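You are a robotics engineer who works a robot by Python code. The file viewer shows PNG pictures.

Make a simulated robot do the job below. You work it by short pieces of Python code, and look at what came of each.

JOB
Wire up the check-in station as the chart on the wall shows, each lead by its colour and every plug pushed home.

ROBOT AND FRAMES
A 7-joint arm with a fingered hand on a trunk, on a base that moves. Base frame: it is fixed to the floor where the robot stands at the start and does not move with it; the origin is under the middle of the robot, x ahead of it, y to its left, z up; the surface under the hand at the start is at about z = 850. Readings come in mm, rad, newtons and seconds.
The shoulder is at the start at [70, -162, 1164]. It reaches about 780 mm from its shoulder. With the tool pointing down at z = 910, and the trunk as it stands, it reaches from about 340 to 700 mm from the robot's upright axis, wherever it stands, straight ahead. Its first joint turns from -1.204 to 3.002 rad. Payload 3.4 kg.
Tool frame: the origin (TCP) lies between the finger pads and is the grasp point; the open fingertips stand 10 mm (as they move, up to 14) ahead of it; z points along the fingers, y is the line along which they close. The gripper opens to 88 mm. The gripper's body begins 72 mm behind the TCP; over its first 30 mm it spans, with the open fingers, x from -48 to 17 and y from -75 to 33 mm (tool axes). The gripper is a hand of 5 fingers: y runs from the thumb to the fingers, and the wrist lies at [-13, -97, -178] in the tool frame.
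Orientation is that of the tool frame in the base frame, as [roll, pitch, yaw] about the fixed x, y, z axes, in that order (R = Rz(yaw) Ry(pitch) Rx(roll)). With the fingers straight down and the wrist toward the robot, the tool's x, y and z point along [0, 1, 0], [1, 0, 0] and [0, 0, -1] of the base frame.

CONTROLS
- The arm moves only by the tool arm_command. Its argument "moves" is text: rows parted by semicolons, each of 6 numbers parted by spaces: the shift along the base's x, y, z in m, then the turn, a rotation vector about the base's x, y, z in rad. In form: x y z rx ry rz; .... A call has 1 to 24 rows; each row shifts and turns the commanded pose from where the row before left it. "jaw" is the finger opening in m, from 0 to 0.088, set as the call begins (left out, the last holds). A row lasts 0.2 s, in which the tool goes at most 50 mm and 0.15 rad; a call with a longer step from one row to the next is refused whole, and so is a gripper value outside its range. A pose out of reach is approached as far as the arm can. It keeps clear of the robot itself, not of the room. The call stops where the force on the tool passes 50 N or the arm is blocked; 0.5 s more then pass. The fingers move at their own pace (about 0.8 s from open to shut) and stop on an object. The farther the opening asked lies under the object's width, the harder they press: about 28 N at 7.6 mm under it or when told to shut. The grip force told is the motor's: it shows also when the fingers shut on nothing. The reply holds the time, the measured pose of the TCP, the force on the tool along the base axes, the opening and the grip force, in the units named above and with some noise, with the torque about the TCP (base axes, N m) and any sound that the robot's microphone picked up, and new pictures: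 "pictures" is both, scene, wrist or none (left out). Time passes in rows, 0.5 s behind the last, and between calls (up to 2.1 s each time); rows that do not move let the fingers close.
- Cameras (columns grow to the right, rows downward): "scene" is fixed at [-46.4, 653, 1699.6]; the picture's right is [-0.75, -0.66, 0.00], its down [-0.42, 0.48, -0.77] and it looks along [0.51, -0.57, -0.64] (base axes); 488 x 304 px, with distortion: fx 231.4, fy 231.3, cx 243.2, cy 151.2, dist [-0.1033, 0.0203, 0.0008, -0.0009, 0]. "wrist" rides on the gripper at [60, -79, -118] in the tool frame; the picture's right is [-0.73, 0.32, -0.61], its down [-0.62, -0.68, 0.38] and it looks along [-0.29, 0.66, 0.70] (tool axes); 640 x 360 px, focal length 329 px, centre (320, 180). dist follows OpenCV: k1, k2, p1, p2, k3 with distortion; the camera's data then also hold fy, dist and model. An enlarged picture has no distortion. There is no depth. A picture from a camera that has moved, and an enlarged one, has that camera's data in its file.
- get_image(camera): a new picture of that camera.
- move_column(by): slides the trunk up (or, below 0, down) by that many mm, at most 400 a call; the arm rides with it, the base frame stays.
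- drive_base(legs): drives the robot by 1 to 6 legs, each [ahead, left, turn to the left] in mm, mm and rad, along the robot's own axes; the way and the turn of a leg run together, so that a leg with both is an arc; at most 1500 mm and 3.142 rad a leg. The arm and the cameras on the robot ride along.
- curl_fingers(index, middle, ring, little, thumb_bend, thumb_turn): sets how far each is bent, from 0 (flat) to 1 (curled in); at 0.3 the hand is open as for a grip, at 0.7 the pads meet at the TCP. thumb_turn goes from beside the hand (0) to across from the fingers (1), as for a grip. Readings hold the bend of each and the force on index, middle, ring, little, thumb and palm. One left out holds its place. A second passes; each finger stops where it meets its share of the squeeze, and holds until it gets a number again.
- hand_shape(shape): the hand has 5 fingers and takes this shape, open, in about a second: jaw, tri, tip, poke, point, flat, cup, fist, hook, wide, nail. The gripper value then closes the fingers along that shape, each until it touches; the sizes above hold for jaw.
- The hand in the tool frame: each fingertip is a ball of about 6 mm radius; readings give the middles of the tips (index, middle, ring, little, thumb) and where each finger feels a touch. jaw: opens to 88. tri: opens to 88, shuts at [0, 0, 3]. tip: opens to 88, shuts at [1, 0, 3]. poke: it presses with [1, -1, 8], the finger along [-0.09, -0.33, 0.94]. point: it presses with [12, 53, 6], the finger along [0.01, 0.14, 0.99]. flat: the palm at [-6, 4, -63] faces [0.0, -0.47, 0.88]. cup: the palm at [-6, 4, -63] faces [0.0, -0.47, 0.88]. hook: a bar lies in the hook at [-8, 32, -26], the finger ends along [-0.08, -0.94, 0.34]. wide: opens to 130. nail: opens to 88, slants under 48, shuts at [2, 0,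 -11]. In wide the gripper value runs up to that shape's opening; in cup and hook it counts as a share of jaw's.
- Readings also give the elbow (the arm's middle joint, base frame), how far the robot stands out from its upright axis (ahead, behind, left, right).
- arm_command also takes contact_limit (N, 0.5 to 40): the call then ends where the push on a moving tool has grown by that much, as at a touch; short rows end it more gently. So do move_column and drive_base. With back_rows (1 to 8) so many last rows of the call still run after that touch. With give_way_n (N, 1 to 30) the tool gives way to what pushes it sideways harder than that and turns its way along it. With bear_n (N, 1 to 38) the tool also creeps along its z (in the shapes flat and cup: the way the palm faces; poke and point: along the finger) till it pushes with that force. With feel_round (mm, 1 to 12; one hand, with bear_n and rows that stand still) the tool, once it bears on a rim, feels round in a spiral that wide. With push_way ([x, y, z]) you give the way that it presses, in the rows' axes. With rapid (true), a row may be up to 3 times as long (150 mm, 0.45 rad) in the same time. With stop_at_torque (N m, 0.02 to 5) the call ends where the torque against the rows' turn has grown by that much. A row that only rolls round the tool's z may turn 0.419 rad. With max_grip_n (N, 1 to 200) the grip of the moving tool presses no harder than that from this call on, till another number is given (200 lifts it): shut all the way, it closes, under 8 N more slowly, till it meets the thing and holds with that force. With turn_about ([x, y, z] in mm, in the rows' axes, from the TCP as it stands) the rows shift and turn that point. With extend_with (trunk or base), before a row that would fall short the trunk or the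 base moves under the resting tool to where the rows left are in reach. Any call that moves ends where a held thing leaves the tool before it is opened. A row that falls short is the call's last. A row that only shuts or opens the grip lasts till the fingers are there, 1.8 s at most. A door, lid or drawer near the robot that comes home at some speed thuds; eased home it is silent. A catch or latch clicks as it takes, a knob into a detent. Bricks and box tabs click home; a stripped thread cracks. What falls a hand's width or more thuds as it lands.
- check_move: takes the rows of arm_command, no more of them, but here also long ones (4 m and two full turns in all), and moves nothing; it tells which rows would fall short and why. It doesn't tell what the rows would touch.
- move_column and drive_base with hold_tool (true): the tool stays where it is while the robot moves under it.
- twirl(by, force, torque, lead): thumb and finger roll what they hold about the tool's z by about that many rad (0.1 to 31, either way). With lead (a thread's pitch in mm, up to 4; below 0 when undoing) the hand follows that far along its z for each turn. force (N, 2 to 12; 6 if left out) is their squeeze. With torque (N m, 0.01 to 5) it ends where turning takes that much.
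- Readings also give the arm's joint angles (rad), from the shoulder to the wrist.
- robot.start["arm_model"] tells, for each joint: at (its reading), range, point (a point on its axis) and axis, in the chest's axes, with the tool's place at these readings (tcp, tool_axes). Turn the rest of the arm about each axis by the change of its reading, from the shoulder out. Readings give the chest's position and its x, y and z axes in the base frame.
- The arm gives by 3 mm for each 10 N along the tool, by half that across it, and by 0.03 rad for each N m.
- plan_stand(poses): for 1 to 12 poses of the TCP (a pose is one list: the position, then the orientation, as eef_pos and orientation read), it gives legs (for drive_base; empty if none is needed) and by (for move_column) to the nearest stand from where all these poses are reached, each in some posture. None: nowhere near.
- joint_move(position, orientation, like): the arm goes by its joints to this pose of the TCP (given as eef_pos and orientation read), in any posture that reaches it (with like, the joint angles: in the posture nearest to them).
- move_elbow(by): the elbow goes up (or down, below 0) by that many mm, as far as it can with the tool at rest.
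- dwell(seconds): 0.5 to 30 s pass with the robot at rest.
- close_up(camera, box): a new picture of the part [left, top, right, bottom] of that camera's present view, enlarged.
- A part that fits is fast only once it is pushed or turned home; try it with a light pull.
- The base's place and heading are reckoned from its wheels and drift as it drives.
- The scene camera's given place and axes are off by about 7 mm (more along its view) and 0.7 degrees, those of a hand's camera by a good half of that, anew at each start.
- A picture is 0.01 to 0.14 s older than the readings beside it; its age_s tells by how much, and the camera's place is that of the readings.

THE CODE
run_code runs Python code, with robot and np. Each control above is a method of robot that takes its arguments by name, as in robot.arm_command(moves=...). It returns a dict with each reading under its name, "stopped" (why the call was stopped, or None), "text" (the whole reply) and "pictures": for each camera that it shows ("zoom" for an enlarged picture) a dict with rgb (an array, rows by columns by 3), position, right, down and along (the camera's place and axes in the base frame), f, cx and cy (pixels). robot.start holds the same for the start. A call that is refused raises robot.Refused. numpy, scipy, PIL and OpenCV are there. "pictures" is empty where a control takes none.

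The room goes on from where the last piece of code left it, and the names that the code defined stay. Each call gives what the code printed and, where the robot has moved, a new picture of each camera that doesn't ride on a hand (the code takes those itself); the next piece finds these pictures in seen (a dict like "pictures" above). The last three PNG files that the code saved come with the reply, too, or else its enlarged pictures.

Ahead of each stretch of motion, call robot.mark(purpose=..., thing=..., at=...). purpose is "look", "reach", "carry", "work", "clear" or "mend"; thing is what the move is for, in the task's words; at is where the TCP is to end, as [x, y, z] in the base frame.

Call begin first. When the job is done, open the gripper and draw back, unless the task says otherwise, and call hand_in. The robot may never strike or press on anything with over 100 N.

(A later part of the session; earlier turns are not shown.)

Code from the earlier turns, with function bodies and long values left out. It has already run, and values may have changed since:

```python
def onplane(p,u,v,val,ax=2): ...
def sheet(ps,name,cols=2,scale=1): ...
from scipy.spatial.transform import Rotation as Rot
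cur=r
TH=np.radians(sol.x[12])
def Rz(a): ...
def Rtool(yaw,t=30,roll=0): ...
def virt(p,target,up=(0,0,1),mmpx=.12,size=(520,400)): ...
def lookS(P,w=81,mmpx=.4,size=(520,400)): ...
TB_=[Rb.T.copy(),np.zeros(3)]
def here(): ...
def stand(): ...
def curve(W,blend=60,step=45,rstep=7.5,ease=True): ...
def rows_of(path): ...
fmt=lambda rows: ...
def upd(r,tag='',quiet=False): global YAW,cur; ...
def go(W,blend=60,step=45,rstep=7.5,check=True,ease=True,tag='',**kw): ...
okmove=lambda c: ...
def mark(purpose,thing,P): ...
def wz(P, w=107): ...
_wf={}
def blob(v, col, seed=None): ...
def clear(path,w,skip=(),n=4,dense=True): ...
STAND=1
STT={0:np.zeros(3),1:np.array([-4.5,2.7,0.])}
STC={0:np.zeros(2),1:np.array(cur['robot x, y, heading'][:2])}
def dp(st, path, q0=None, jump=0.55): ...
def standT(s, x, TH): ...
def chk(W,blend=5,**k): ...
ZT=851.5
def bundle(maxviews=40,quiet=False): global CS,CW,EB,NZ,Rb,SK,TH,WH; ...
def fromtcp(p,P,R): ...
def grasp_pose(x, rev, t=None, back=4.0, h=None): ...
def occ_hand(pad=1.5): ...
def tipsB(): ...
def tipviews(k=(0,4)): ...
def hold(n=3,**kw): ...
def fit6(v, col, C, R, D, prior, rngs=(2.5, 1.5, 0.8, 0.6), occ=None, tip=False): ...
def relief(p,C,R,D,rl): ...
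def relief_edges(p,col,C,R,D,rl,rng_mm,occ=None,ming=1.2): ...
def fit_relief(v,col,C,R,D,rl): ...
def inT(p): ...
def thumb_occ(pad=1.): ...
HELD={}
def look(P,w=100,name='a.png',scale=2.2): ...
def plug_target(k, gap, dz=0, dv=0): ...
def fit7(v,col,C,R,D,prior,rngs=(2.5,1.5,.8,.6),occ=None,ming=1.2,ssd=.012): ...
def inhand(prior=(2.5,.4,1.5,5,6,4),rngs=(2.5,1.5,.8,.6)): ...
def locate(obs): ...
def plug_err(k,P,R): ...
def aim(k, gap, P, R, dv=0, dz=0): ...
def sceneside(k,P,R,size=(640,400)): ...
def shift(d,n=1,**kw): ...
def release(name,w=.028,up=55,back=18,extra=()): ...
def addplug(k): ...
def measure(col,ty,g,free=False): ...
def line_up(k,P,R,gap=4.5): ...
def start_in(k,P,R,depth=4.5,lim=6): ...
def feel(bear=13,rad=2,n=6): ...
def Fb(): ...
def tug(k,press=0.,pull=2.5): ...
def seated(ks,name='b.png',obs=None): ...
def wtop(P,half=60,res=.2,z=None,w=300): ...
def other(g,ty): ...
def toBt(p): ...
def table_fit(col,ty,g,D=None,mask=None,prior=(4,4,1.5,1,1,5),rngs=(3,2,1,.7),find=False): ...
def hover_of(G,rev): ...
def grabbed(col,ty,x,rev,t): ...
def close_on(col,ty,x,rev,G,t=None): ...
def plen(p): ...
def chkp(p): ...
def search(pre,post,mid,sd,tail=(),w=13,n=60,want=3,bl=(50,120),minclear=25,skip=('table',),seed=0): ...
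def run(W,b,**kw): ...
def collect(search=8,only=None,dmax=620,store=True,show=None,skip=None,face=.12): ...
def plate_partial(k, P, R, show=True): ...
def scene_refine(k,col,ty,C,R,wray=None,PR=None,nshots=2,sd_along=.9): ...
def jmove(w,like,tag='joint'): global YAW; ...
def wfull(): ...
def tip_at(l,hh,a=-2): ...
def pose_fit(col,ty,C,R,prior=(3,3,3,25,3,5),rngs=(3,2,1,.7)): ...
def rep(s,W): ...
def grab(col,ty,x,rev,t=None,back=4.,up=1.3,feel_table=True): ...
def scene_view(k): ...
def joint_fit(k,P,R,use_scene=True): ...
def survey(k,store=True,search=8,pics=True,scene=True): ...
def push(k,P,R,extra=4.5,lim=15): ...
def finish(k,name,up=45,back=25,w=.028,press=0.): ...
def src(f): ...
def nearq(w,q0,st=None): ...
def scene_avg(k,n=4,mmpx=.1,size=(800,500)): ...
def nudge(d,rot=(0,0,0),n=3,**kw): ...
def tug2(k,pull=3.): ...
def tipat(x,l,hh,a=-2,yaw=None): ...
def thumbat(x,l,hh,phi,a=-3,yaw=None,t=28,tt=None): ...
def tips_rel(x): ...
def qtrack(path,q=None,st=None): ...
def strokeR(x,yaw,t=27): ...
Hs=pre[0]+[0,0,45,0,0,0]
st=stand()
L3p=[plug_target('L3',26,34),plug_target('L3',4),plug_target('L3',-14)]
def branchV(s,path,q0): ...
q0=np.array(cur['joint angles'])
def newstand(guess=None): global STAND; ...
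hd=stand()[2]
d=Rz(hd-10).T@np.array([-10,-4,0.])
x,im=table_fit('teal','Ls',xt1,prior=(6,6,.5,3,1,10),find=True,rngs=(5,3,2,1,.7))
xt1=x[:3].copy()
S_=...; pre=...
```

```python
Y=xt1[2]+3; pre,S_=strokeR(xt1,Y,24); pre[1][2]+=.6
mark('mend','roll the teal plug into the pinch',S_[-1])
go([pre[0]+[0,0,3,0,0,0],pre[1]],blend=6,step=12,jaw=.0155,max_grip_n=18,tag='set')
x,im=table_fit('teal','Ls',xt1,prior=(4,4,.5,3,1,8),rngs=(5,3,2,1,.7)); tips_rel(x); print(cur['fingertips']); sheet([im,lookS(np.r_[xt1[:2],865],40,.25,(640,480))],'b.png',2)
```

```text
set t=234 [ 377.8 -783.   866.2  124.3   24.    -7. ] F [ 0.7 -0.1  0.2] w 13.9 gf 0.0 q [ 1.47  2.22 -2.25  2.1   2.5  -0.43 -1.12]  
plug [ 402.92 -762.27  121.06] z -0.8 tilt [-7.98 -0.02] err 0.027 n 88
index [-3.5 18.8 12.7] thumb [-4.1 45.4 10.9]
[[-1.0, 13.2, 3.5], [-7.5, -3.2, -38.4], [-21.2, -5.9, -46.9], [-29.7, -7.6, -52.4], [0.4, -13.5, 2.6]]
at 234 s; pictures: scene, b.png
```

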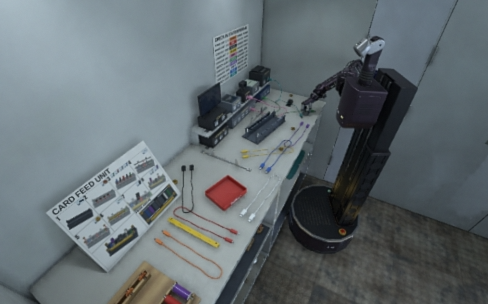

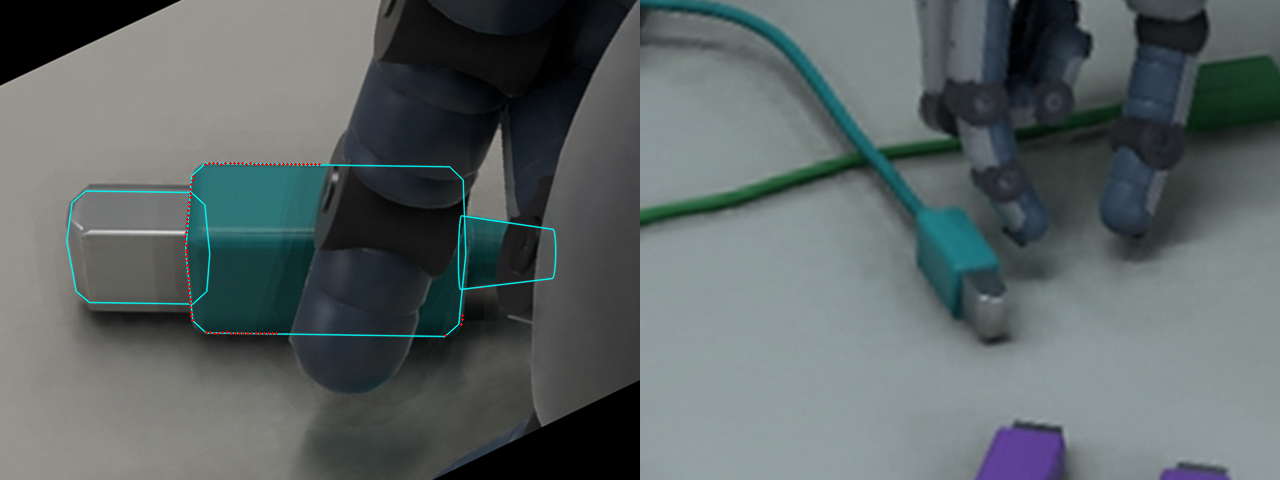

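```python
xt1=np.array([403.3,-761.6,121.2]); TI=np.array([-.5,13.5,3.3]); pre,S_=strokeR(xt1,Y,24); h=here()
r=upd(robot.arm_command(moves=fmt(rows_of(np.vstack([h,S_[:8]])))),'roll'); tips_rel(xt1)
C0=np.r_[xt1[:2],ZT+7]+Rz(xt1[2])@[0,-12,0]; v=virt(toBt(wz(C0,220)),C0,mmpx=.12,size=(640,400)); sheet([v,lookS(C0,40,.18,(640,400))],'b.png',2)
```

```text
roll t=236 [ 404.8 -766.3  870.2  124.5   24.   -22. ] F [-0.2  0.9  0.7] w 13.9 gf 0.2 q [ 1.81  2.35 -2.4   2.02  2.54 -0.56 -1.33]  
index [ -3.5 -12.4  20.3] thumb [-4.1 12.9 11.6]
at 236 s; pictures: scene, b.png
```

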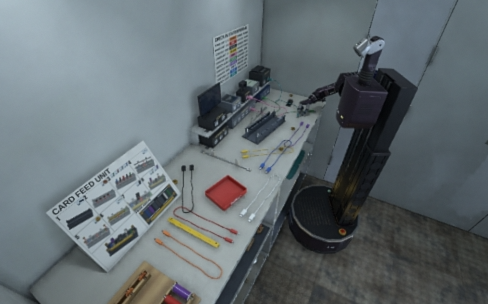

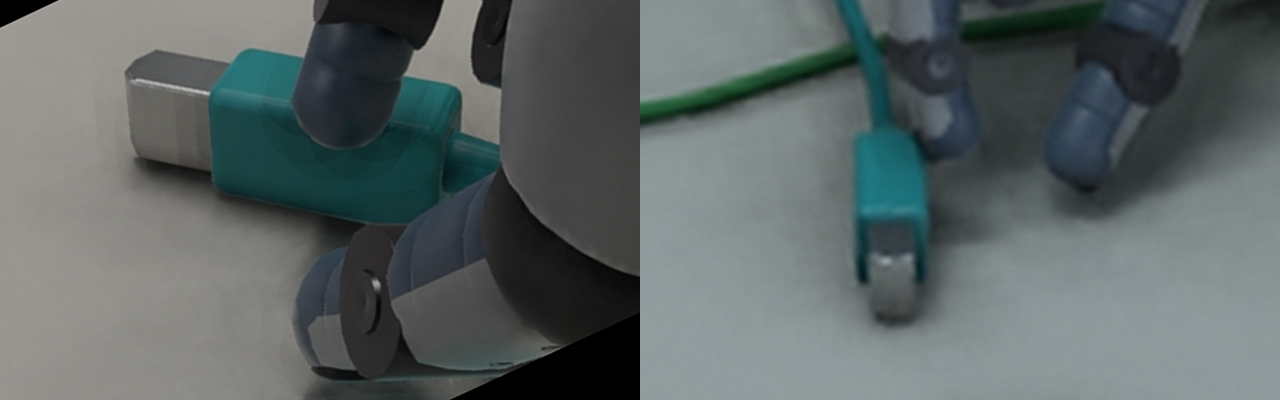

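```python
v['tgt']=C0; Cb=onplane(v,*blob(v,'teal'),ZT+8); print(Cb)
x,im=table_fit('teal','Ls',(420,-752,105),prior=(5,5,.5,3,1,10),rngs=(6,4,3,2,1,.7)); tips_rel(x); sheet([im,wfull()],'b.png',2); look([540,-850,900],75,'a.png',2.2)
```

```text
[ 420.41 -761.03  859.5 ]
plug [ 425.02 -750.19  102.84] z -0.5 tilt [1.53 0.26] err 0.049 n 94
index [-5.7 10.8 20.3] thumb [-14.2  34.6  11.6]
at 236 s; pictures: b.png, a.png
```

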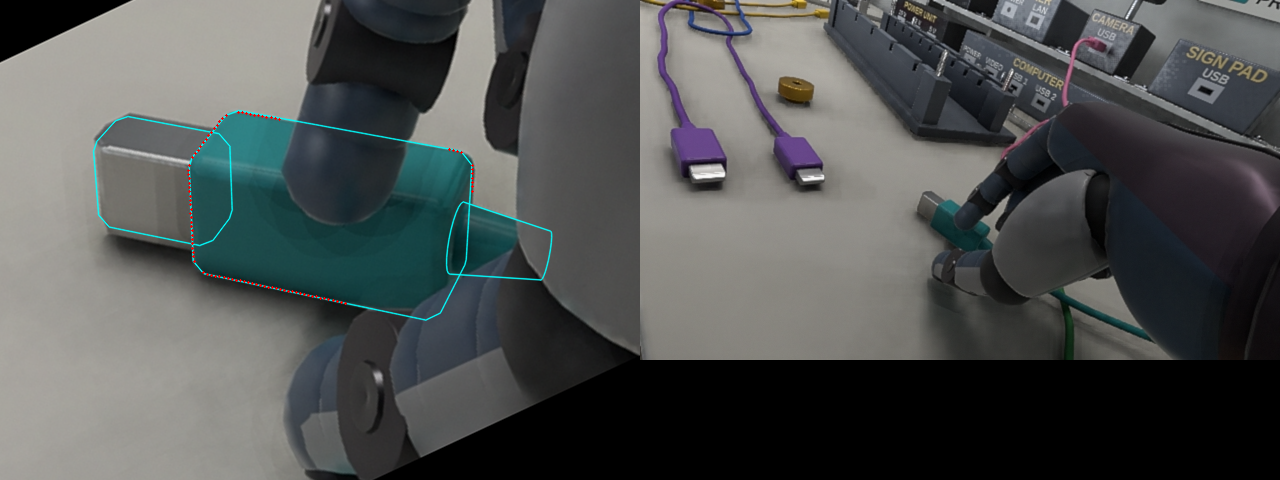

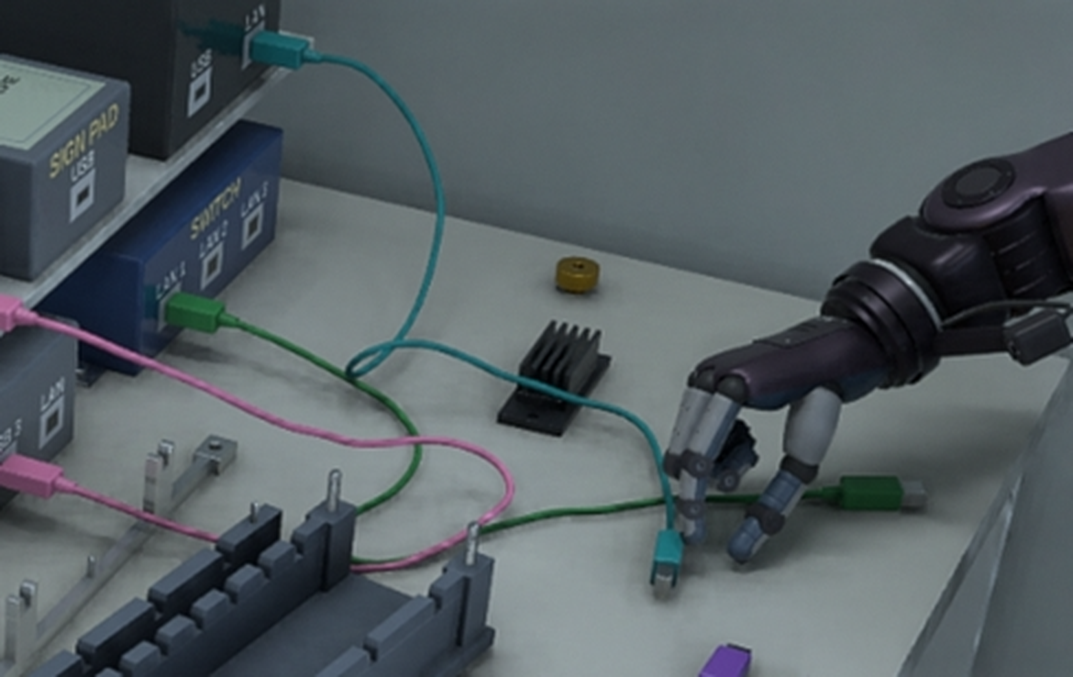

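```python
xt1=x[:3].copy(); Y=106; TT=np.array([0,-18,2.4]); h=here()
S0_=thumbat(xt1,17.2,11.8,0,-2,Y,26); W=[h+[0,0,7,-3,0,4],S0_+[0,0,15,0,0,0],S0_]
pts=[(13.5,11.8),(10.5,13.5),(7,16.1),(3.5,17.9)]; S_=np.array([thumbat(xt1,l,hh,0,-2,Y,26) for l,hh in pts])
ex=[S_[-1]+[0,0,-5,0,0,-13],S_[-1]+[0,0,-5,0,0,-26],S_[-1]+[0,0,-10,0,4,0]]
full=np.vstack([curve([h]+W,6,12,5),S_,ex]); print(chkp(full),qtrack(full)[[-4,-2,-1]].round(2),clear(full,24,n=2))
```

```text
every row is in reach [[ 1.06  1.96 -1.96  2.18  2.65  0.02 -0.78]
 [ 1.97  2.48 -2.51  2.1   2.36 -0.26 -1.11]
 [ 1.31  1.98 -2.16  2.11  2.54 -0.09 -0.7 ]] [(15.7, 'curl', 'table'), (43.4, 'curl', 'sink')]
at 236 s; pictures: scene
```

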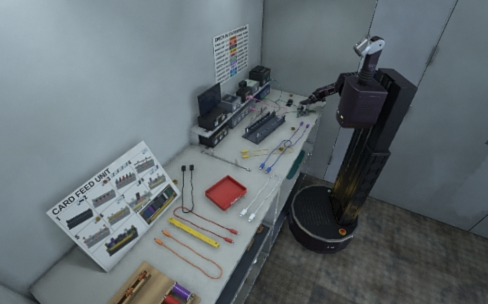

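```python
Y=111; T_=28; S0_=thumbat(xt1,17.2,12,0,-4,Y,T_); W=[h+[0,0,7,-3,0,4],S0_+[0,0,15,0,0,0],S0_]
mark('mend','roll the teal plug into the pinch',S0_)
go(W,blend=6,step=12,jaw=.024,tag='straddle')
x,im=table_fit('teal','Ls',xt1,prior=(4,4,.5,2,1,8),rngs=(5,3,2,1,.7)); tips_rel(x); print(cur['fingertips']); sheet([im,lookS(np.r_[xt1[:2],865],40,.18,(640,480))],'b.png',2)
```

```text
straddle t=238 [ 427.5 -753.5  866.2  110.8   28.1    0.1] F [-0.4 -0.2  0. ] w 24.1 gf 0.0 q [ 1.2   1.98 -2.06  2.14  2.56 -0.12 -0.78]  
plug [ 424.61 -751.82  103.34] z -0.9 tilt [-3.    0.09] err 0.025 n 107
index [  0.8 -19.9  12. ] thumb [-3.2 17.4 11.5]
[[-0.6, 17.7, 2.7], [-7.5, -3.2, -38.4], [-21.2, -5.9, -46.9], [-29.7, -7.6, -52.4], [0.0, -19.8, 3.7]]
at 238 s; pictures: scene, b.png
```

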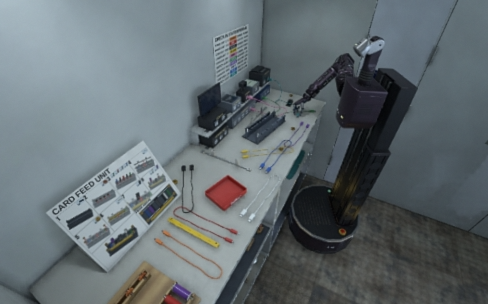

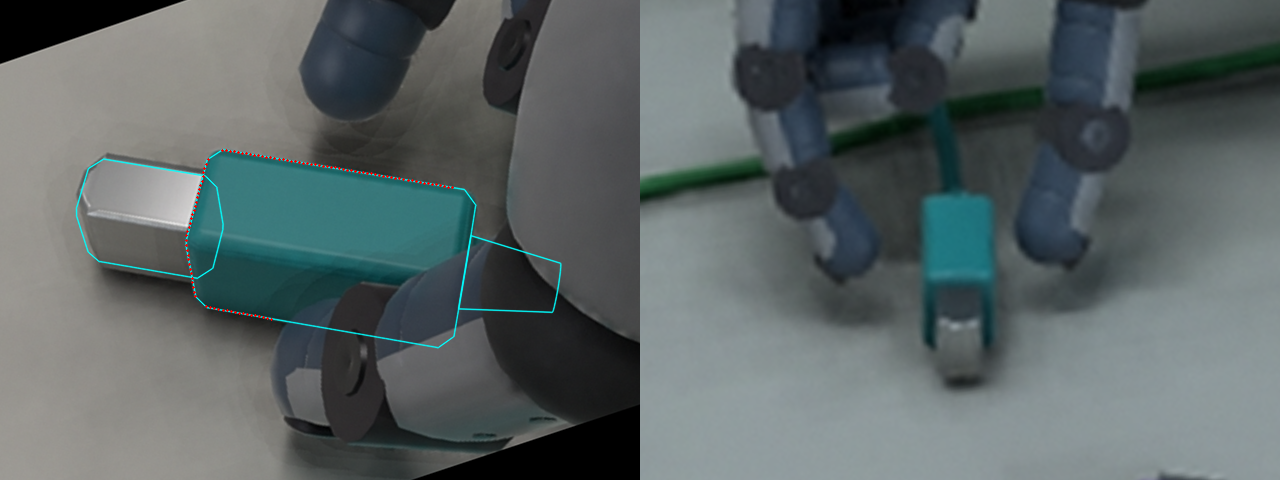

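```python
xt1=x[:3].copy(); Rp=Rz(xt1[2]); pts=np.array([(17.4,11.5),(13.5,12),(11,13.6),(8.3,15.7),(5.4,17.4),(2.5,18.6),(-.5,19.3)])
rows=sum([nudge(Rp@[0,*d],n=1) for d in np.diff(pts,axis=0)],[])
r=upd(robot.arm_command(moves=fmt(rows)),'roll'); tips_rel(xt1)
def twoview(C0,name='b.png'):
    v=virt(toBt(wz(C0,200)),C0,mmpx=.12,size=(640,400)); sheet([v,lookS(C0+[0,0,6],40,.14,(640,400))],name,2); return v
C0=np.r_[xt1[:2],ZT+7]+Rp@[0,-10,0]; v=twoview(C0)
```

```text
roll t=240 [ 443.3 -747.7  872.3  111.    28.1    0.1] F [ 0.  -0.4 -0.5] w 23.7 gf 0.0 q [ 1.12  1.94 -1.96  2.13  2.56 -0.11 -0.72]  
index [  2.8 -36.6  18.1] thumb [-1.2  0.7 17.6]
at 240 s; pictures: scene, b.png
```

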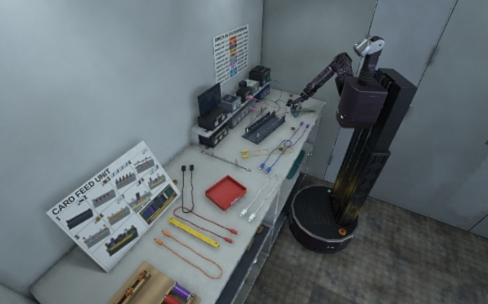

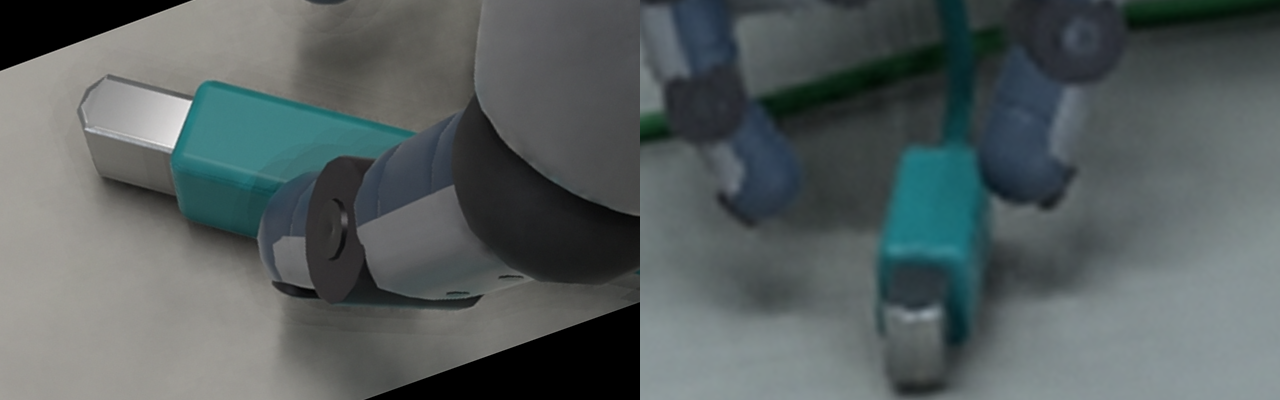

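```python
x,im=table_fit('teal','Ls',(437,-748,96),prior=(5,5,.5,2,1,8),rngs=(5,3,2,1,.7)); xt1=x[:3].copy(); tips_rel(xt1)
Y=xt1[2]+9; T_=26; TI=np.array([-.3,14.7,3.]); D_=29.5
def idx(l,hh,hT=8.6,a=-1): return thumbat(xt1,l,hh,-np.degrees(np.arcsin(max(0,hh-hT)/D_)),a,Y,T_,TI)
pts=[(-6,21.3),(-10,20.6),(-14,19.2),(-17.5,17.3),(-21,14.8),(-24,12),(-26,9.7),(-26.8,8.6)]
S_=np.array([idx(*p_) for p_ in pts]); h=here(); A_=S_[0]+[0,0,3.2,0,0,0]
W=[h+[0,0,9,0,0,0],np.r_[A_[:3]+[0,0,9],A_[3:5],-17],A_]; full=np.vstack([curve([h]+W,6,12,5),S_]); print(chkp(full),qtrack(full)[[-8,-1]].round(2),clear(full,17.5,n=2)); sheet([im],'b.png',1)
```

```text
plug [ 436.2  -746.74   96.58] z -0.8 tilt [-2.29 -0.09] err 0.018 n 92
index [  3.3 -23.9  18.1] thumb [-5.  12.7 17.6]
every row is in reach [[ 1.92  2.49 -2.49  2.13  2.41 -0.26 -1.16]
 [ 1.1   1.93 -1.99  2.14  2.65  0.02 -0.78]] [(20.6, 'curl', 'table'), (43.0, 'curl', 'sink')]
at 240 s; pictures: scene, b.png
```

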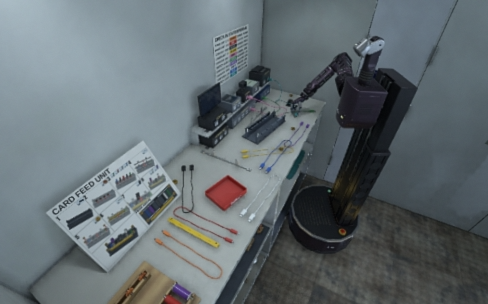

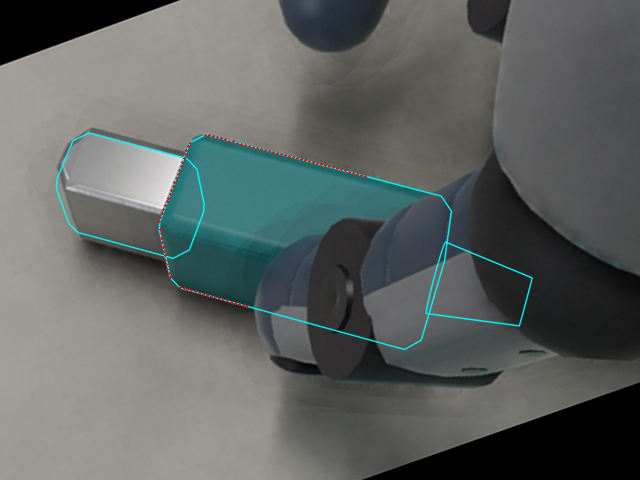

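```python
def idx(l,hh,hT=8.6,a=-1): return thumbat(xt1,l,hh,-min(15,np.degrees(np.arcsin(max(0,hh-hT)/D_))),a,Y,T_,TI)
A_=idx(-6,24.5); W=[h+np.r_[Rz(xt1[2])@[0,4,10],0,0,0],A_+[0,0,5,0,0,0],A_]
mark('mend','roll the teal plug into the pinch',idx(-26.8,8.6))
go(W,blend=4,step=10,rstep=5,jaw=.0175,tag='set')
x,im=table_fit('teal','Ls',xt1,prior=(4,4,.5,2,1,8),rngs=(5,3,2,1,.7)); tips_rel(x); print(cur['fingertips']); sheet([im,lookS(np.r_[xt1[:2],865],40,.14,(640,480))],'b.png',2)
```

```text
set t=242 [ 430.2 -752.9  874.8  105.2   25.8  -15. ] F [ 0.  -0.8  0.6] w 18.7 gf 0.0 q [ 1.63  2.23 -2.39  2.22  2.44 -0.04 -0.93]  
plug [ 437.89 -745.71   95.93] z -1.7 tilt [-3.38  0.  ] err 0.025 n 114
index [-2.8 -6.  24.4] thumb [-7.7 22.7 17.8]
[[-0.1, 14.5, 3.0], [-7.1, -3.5, -39.8], [-20.9, -6.6, -46.2], [-30.8, -6.8, -52.8], [0.2, -15.3, 1.9]]
at 242 s; pictures: scene, b.png
```

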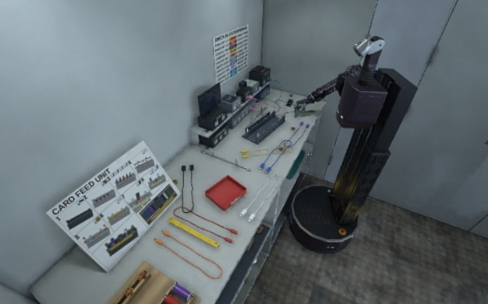

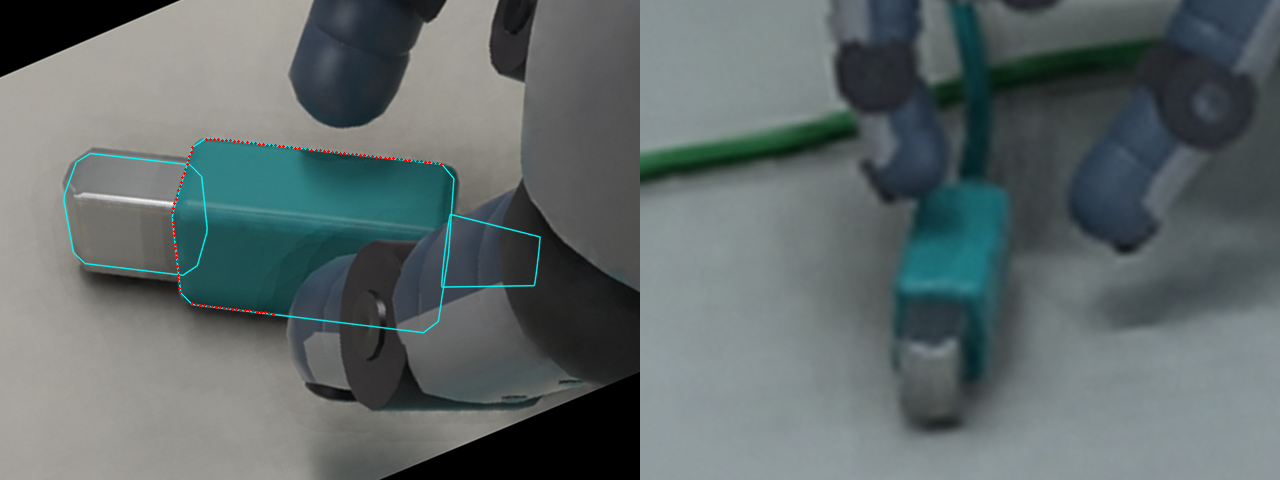

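```python
xt1=x[:3].copy(); Rp=Rz(xt1[2]); pts=np.array([(-6,24.4),(-6.5,21.5),(-7,19.3),(-10,18.6),(-13.5,17.4),(-17,15.8)])
rows=sum([nudge(Rp@[0,*d],n=1) for d in np.diff(pts,axis=0)],[])
r=upd(robot.arm_command(moves=fmt(rows),contact_limit=7),'draw'); tips_rel(xt1)
C0=np.r_[xt1[:2],ZT+7]+Rp@[0,-7,0]; v=twoview(C0)
```

```text
draw t=243 [ 440.1 -753.6  867.8  105.3   25.8  -15. ] F [ 0.5 -0.3 -0.1] w 18.7 gf 0.0 q [ 1.68  2.2  -2.43  2.17  2.44 -0.04 -0.92]  
index [ -4.5 -15.7  17.4] thumb [-9.4 12.9 10.8]
at 243 s; pictures: scene, b.png
```

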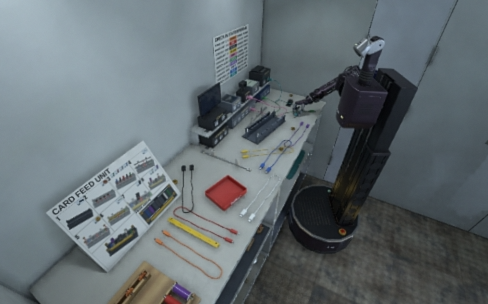

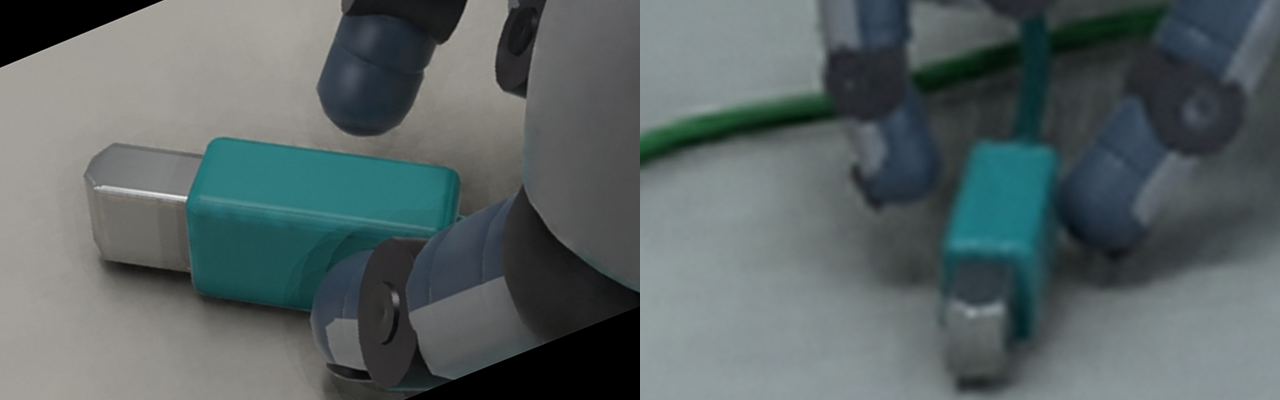

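```python
pts=np.array([(-15.7,17.4),(-14,23),(-8,25.5),(-4.6,24)])
rows=sum([nudge(Rp@[.7,*d],n=1) for d in np.diff(pts,axis=0)],[])
r=upd(robot.arm_command(moves=fmt(rows)),'over'); o=tips_rel(xt1)
r=upd(robot.arm_command(moves=fmt(nudge(Rp@[0,(-4.6-o[0][1])*.7,-7],n=7)),contact_limit=1.6),'touch'); tips_rel(xt1); v=twoview(C0+Rp@[0,7,0])
```

```text
over t=244 [ 429.9 -751.3  874.4  105.3   25.8  -15. ] F [-0.2  0.1 -0.3] w 18.7 gf 0.1 q [ 1.64  2.22 -2.4   2.22  2.42 -0.03 -0.92]  
index [-1.2 -5.8 24. ] thumb [-6.1 22.9 17.4]
touch t=246 [ 428.2 -750.6  870.   105.3   25.8  -15. ] F [ 0.3 -0.1  1.1] w 19.1 gf 0.1 q [ 1.66  2.23 -2.42  2.21  2.41 -0.04 -0.93] stopped in row 6: the force on the tool changed by as much as was asked; the commanded pose now lies on the row's line, as far along as the tool got touch: [[-1.8, 14.1, 8.0], -, -, -, -] | stopped in row 6: the force on the tool changed by as much as was asked; the commanded pose now lies on the row's line, as far along as the tool got
index [ 0.2 -4.4 20. ] thumb [-5.2 25.  12. ]
at 246 s; pictures: scene, b.png
```

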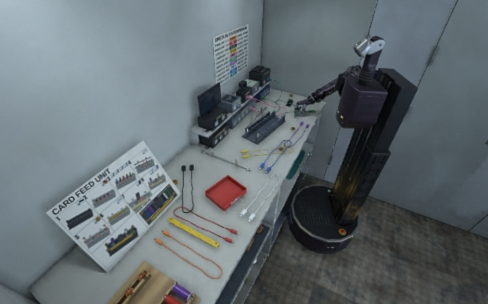

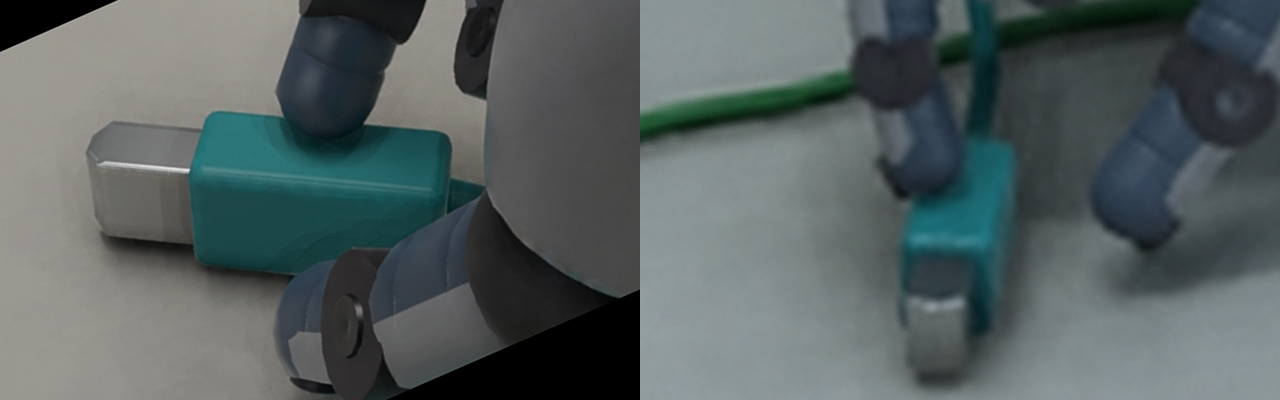

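```python
rows=sum([nudge(Rp@[0,*d],n=1) for d in [(-2.,-.9),(-3,-.5),(-3,-.7),(-3,-1.),(-2.5,-1.3)]],[])
r=upd(robot.arm_command(moves=fmt(rows),contact_limit=8),'draw'); tips_rel(xt1); v=twoview(C0)
```

```text
draw t=248 [ 441.6 -751.3  864.5  105.3   25.9  -15.1] F [-0.1  0.2  0.2] w 18.1 gf 0.0 q [ 1.7   2.19 -2.44  2.17  2.42 -0.04 -0.91]  touch: [[-0.4, 10.2, 6.2], -, -, -, [-2.4, -10.3, 2.2]]
index [ -2.3 -17.3  13.6] thumb [-7.3 11.8  6.4]
at 248 s; pictures: scene, b.png
```

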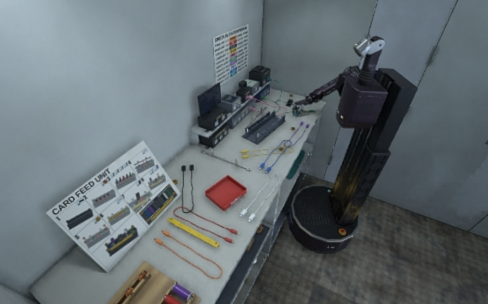

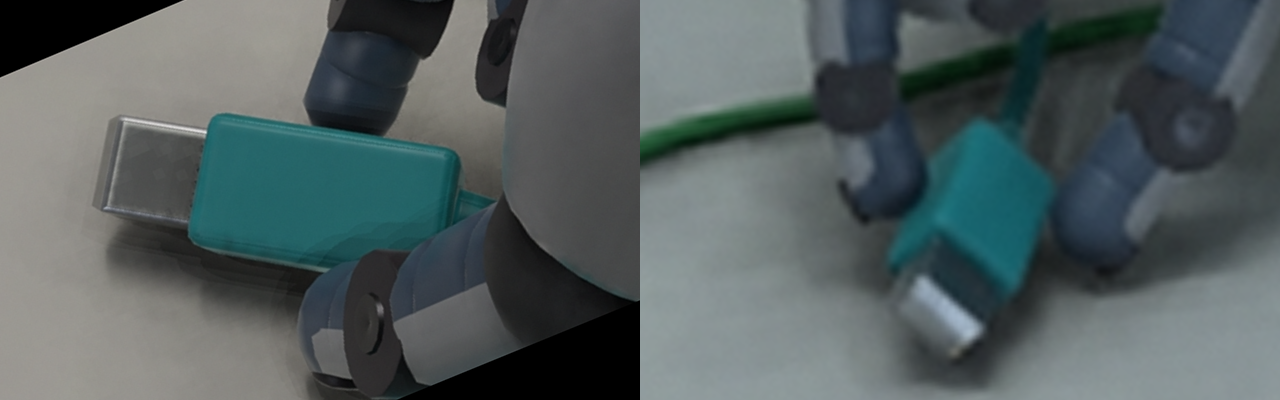

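```python
ax=Rz(here()[3])[:,0]
rows=sum([nudge(Rp@[0,l,z],ax*r_,n=1) for l,z,r_ in [(-2.2,-.5,3.5),(-2.2,-.7,4),(-2,-.7,4),(-1.5,-.6,3.5)]],[])
r=upd(robot.arm_command(moves=fmt(rows),contact_limit=6),'level'); tips_rel(xt1); C0=np.r_[xt1[:2],ZT+6]+Rp@[0,-11,0]; v=twoview(C0)
```

```text
level t=249 [ 448.8 -748.7  861.6  105.3   25.9   -0.1] F [-0.1  0.4  0.3] w 17.4 gf 0.1 q [ 1.04  1.91 -1.95  2.16  2.61  0.06 -0.73]  touch: [[1.5, 8.7, 4.7], -, -, -, -]
index [ -0.4 -24.5   6.9] thumb [-6.   4.7  7.6]
at 249 s; pictures: scene, b.png
```

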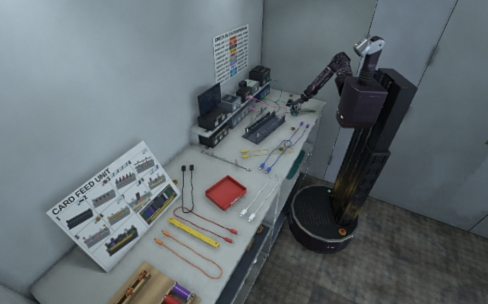

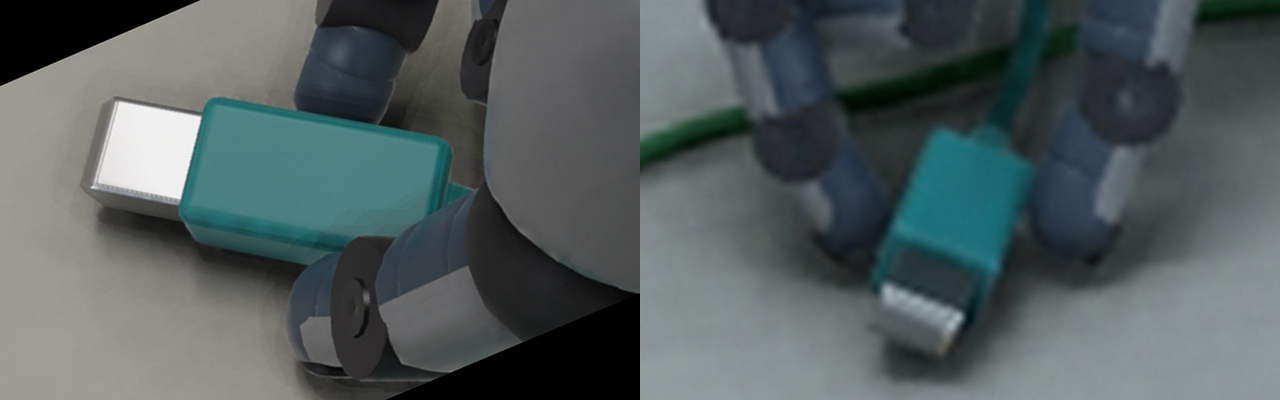

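```python
print(cur['bend']); b=cur['bend']
r=upd(robot.curl_fingers(index=round(b[0]-.035,3)),'index'); print(cur['bend'],cur['fingertips']); tips_rel(xt1); v=twoview(C0)
```

```text
[0.62, 0.93, 0.95, 0.96, 0.63, 1.0]
index t=250 [ 448.9 -749.   861.5  105.3   25.8   -0.2] F [0.1 0.1 0.3] w 19.8 gf 0.0 q [ 1.05  1.91 -1.95  2.16  2.61  0.06 -0.73]  mean force: [-0.07, -0.44, 0.21]
[0.58, 0.93, 0.95, 0.96, 0.63, 1.0] [[4.2, 19.6, 3.1], [-7.1, -3.5, -39.8], [-20.9, -6.6, -46.2], [-30.8, -6.8, -52.8], [-0.6, -15.4, 2.5]]
index [  3.8 -29.1   9.1] thumb [-6.3  4.7  7.4]
at 250 s; pictures: scene, b.png
```

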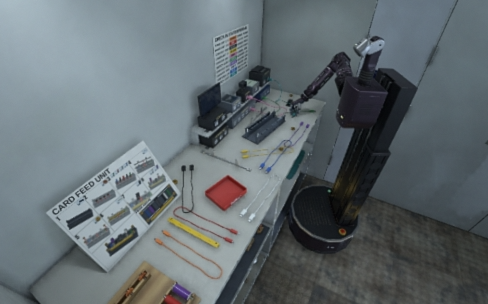

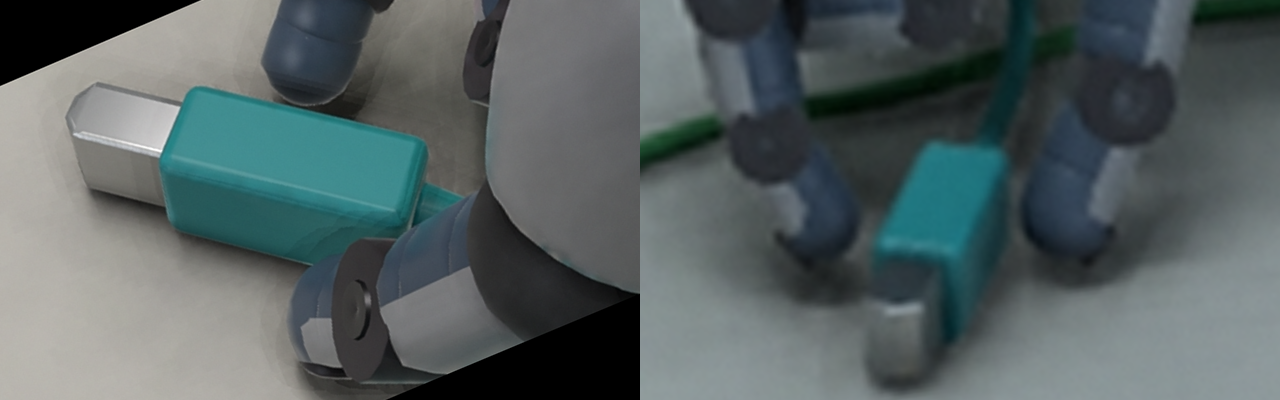

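```python
g=np.r_[xt1[:2]+(Rp@[2,-13,0])[:2],88]
x,im=table_fit('teal','Ls',g,prior=(5,5,.5,2,1,8),rngs=(5,3,2,1,.7)); xt1=x[:3].copy(); tips_rel(xt1); Rp=Rz(xt1[2]); sheet([im],'b.png',1)
Y=xt1[2]+3; T_=28; A_=idx(-3,23.5,a=-3); h=here()
W=[h+[0,0,16,-3,0,-3],A_+[0,0,3,0,0,0],A_]; S_=np.array([idx(*p_,a=-3) for p_ in [(-3,20),(-16,16),(-24,9)]])
full=np.vstack([curve([h]+W,6,12,5),S_]); print(chkp(full),qtrack(full)[[-3,-1]].round(2),clear(full,17.5,n=2))
```

```text
plug [ 449.39 -741.27   89.21] z -0.8 tilt [-2.82 -0.18] err 0.025 n 108
index [  2.6 -17.    9.1] thumb [-11.4  15.4   7.4]
every row is in reach [[ 1.62  2.19 -2.49  2.28  2.36  0.26 -0.74]
 [ 1.2   1.93 -2.1   2.21  2.78  0.25 -0.77]] [(19.3, 'curl', 'table'), (40.5, 'curl', 'sink')]
at 250 s; pictures: scene, b.png
```

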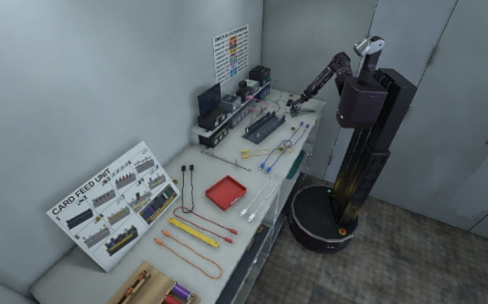

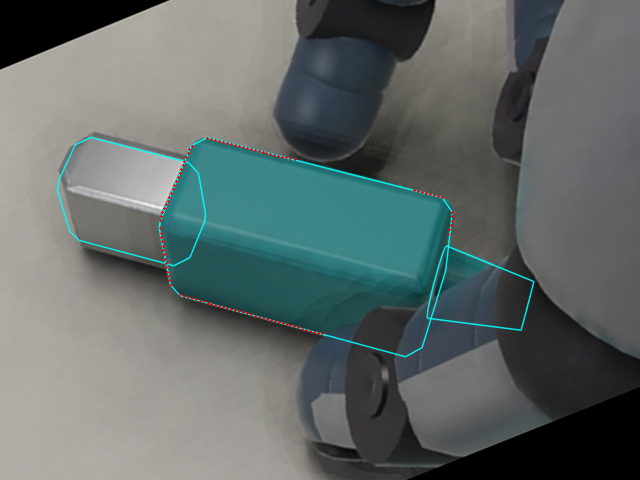

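```python
Y=88; A_=idx(-3,23.5,a=-3); W=[h+[0,0,16,-3,0,-3],A_+[0,0,3,0,0,0],A_]; S_=np.array([idx(*p_,a=-3) for p_ in [(-3,20),(-16,16),(-24,9)]]); S_[-1,3]=85
p=curve([h]+W,6,11,5); c=chkp(np.vstack([p,S_])); print(c); assert okmove(c)
rows=rows_of(p); mark('mend','roll the teal plug into the pinch',S_[-1])
upd(robot.arm_command(moves=fmt(rows),jaw=.0175),'set')
x,im=table_fit('teal','Ls',xt1,prior=(4,4,.5,2,1,8),rngs=(5,3,2,1,.7)); o=tips_rel(x); xt1=x[:3].copy(); Rp=Rz(xt1[2]); sheet([im,lookS(np.r_[xt1[:2],865],40,.14,(640,480))],'b.png',2)
```

```text
every row is in reach
set t=252 [ 436.8 -746.2  875.5   88.1   27.7  -14.9] F [-0.6 -0.8  0. ] w 19.1 gf 0.1 q [ 1.33  2.   -2.4   2.34  2.19  0.59 -0.45]  
plug [ 449.93 -742.06   88.66] z -0.4 tilt [-5.66  0.22] err 0.038 n 98
index [-3.4 -1.1 25.1] thumb [-3.4 26.  18.2]
at 252 s; pictures: scene, b.png
```

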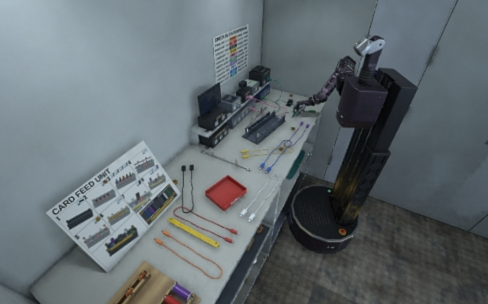

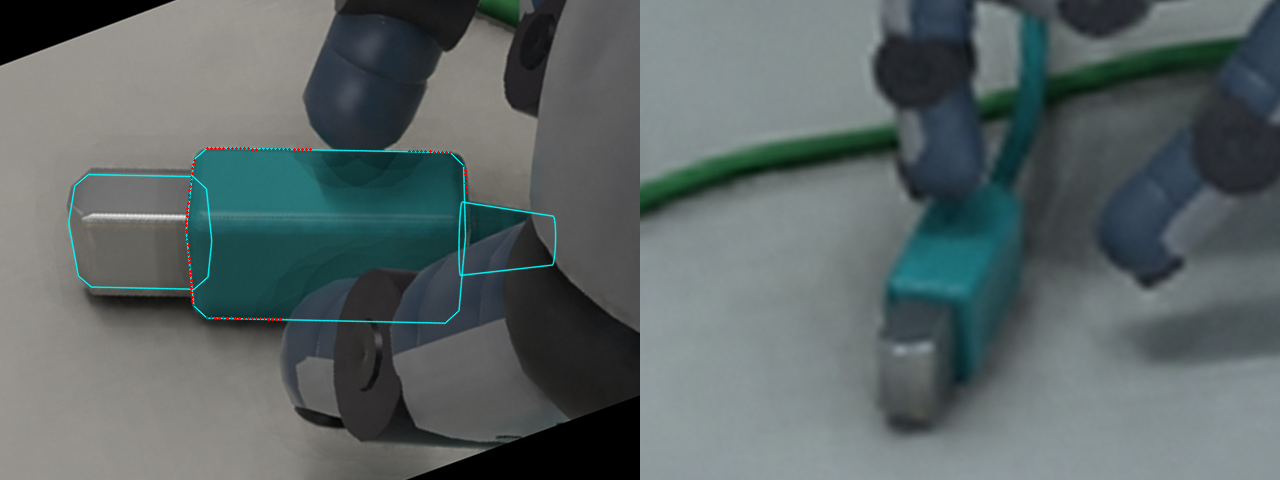

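```python
r=upd(robot.arm_command(moves=fmt(nudge(Rp@[0,-1.6,-2.2],n=1)+nudge([0,0,-6],n=6)),contact_limit=1.6),'touch'); o=tips_rel(xt1)
assert 'touch' in cur
rows=sum([nudge(Rp@[0,*d],n=1) for d in [(-2.,-.8),(-3,-.3),(-3,-.6),(-3,-.9),(-3,-1.2)]],[])
r=upd(robot.arm_command(moves=fmt(rows),contact_limit=8),'draw'); tips_rel(xt1); C0=np.r_[xt1[:2],ZT+7]+Rp@[0,-7,0]; v=twoview(C0)
```

```text
touch t=254 [ 438.9 -745.3  869.9   88.1   27.7  -15. ] F [-1.1 -1.2  1.9] w 16.3 gf 0.1 q [ 1.17  1.92 -2.31  2.33  2.14  0.68 -0.35] stopped in row 6: the force on the tool changed by as much as was asked; the commanded pose now lies on the row's line, as far along as the tool got touch: [[-1.9, 13.2, 7.8], -, -, -, -] | stopped in row 6: the force on the tool changed by as much as was asked; the commanded pose now lies on the row's line, as far along as the tool got
index [-2.9 -3.5 18.3] thumb [-2.4 23.9 12.6]
draw t=256 [ 453.5 -744.5  865.    88.2   27.7  -14.9] F [-0.5 -1.  -0.6] w 20.3 gf 11.0 q [ 1.04  1.85 -2.2   2.29  2.14  0.71 -0.28]  
index [ -1.3 -17.9  14.1] thumb [-1.3  9.4  7.7]
at 256 s; pictures: scene, b.png
```

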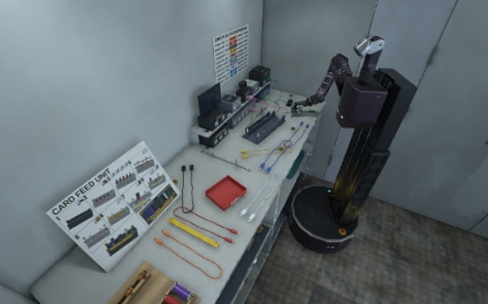

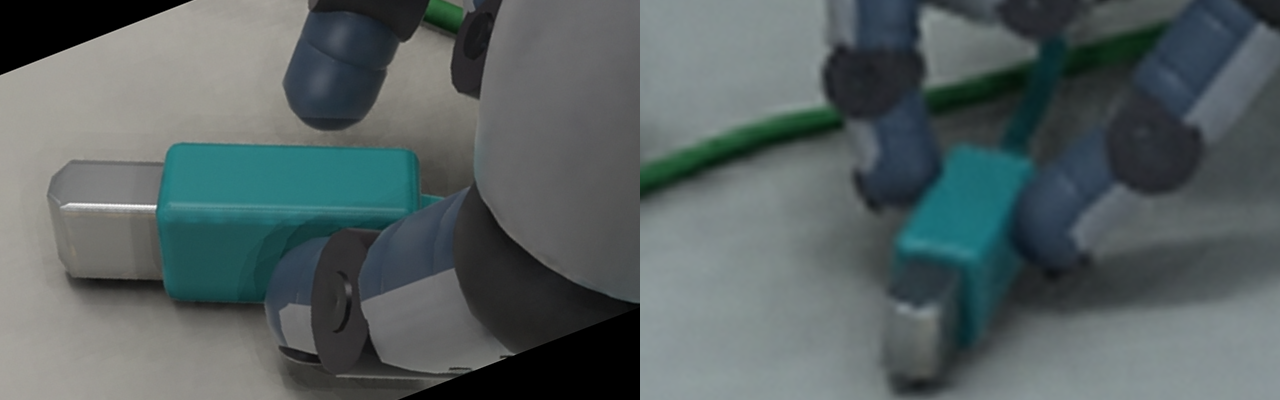

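```python
print(cur['text']); g=robot.get_image(camera='wrist'); print(g['text'][:1500])
```

```text
time_s: 255.6
eef_pos: [610.3, -630.3, 865.0]
orientation: [2.849, -0.466, 1.896]
ft_force: [-0.3, -1.1, -0.6]
moment: [0.0, 0.0, 0.02]
grip_width: 20.3
gripper_force: 11.0
shape: tip
bend: [0.62, 0.93, 0.95, 0.96, 0.61, 1.0]
finger forces: [0.0, 0.0, 0.0, 0.0, 0.1, 0.0]
fingertips: [[-0.4, 14.0, 3.3], [-7.8, -2.9, -38.5], [-20.9, -6.6, -46.2], [-30.2, -7.4, -51.4], [-0.2, -14.0, 2.4]]
joint angles: [1.042, 1.854, -2.199, 2.288, 2.143, 0.71, -0.283]
elbow: [471.0, -889.4, 1204.9]
joints allow a turn about the tool's z of: [0.524, -5.061]
trunk travel left (down, up): [-670.0, 270.0]
robot x, y, heading: [166.1, -543.1, 0.702]
stands out: [309.0, 261.0, 261.0, 536.0]
chest position: [166.4, -546.1, 1185.8]
chest axes: [[0.7657, 0.6432, 0.0006], [-0.6432, 0.7657, 0.0024], [0.0011, -0.0022, 1.0]]
taken
at 256 s; pictures: none, as the robot has not moved
```

```python
g=np.r_[xt1[:2]+(Rp@[2,-3,0])[:2],87]
x,im=table_fit('teal','Ls',g,prior=(5,5,.5,2,1,8),rngs=(5,3,2,1,.7)); xt1=x[:3].copy(); o=tips_rel(xt1); Rp=Rz(xt1[2])
pts=np.array([o[0],(o[0][0],o[0][1]+1.5,22),(-3,-8,25),(-3,-3.8,23.5),(-3,-3.8,21.5)])
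rows=sum([nudge(Rp@d,n=1) for d in np.diff(pts,axis=0)],[]); r=upd(robot.arm_command(moves=fmt(rows)),'over')
x,im=table_fit('teal','Ls',xt1,prior=(4,4,.5,2,1,8),rngs=(5,3,2,1,.7)); o=tips_rel(x); xt1=x[:3].copy(); Rp=Rz(xt1[2]); sheet([im,lookS(np.r_[xt1[:2],865],40,.14,(640,480))],'b.png',2); print(cur['fingertips'])
```

```text
plug [ 455.1  -738.38   87.36] z -0.8 tilt [-8.54 -0.33] err 0.037 n 108
index [ -4.8 -13.   14.1] thumb [-5.4 14.3  7.7]
over t=257 [ 443.9 -744.2  872.2   88.2   27.7  -14.9] F [-0.3 -0.  -0.6] w 11.7 gf 1.1 q [ 1.02  1.88 -2.2   2.33  2.15  0.72 -0.31]  touch: [[1.0, 7.5, 2.6], -, -, -, [-0.2, -6.3, 4.4]]
plug [ 450.86 -736.99   89.16] z 0.6 tilt [ 1.15 -1.96] err 0.027 n 95
index [-5.9 -6.5 21.4] thumb [-5.5 17.7 15.4]
[[0.1, 13.1, 3.2], [-7.0, -3.6, -41.8], [-21.1, -5.3, -49.4], [-31.1, -6.6, -54.0], [0.3, -11.9, 2.8]]
at 257 s; pictures: scene, b.png
```

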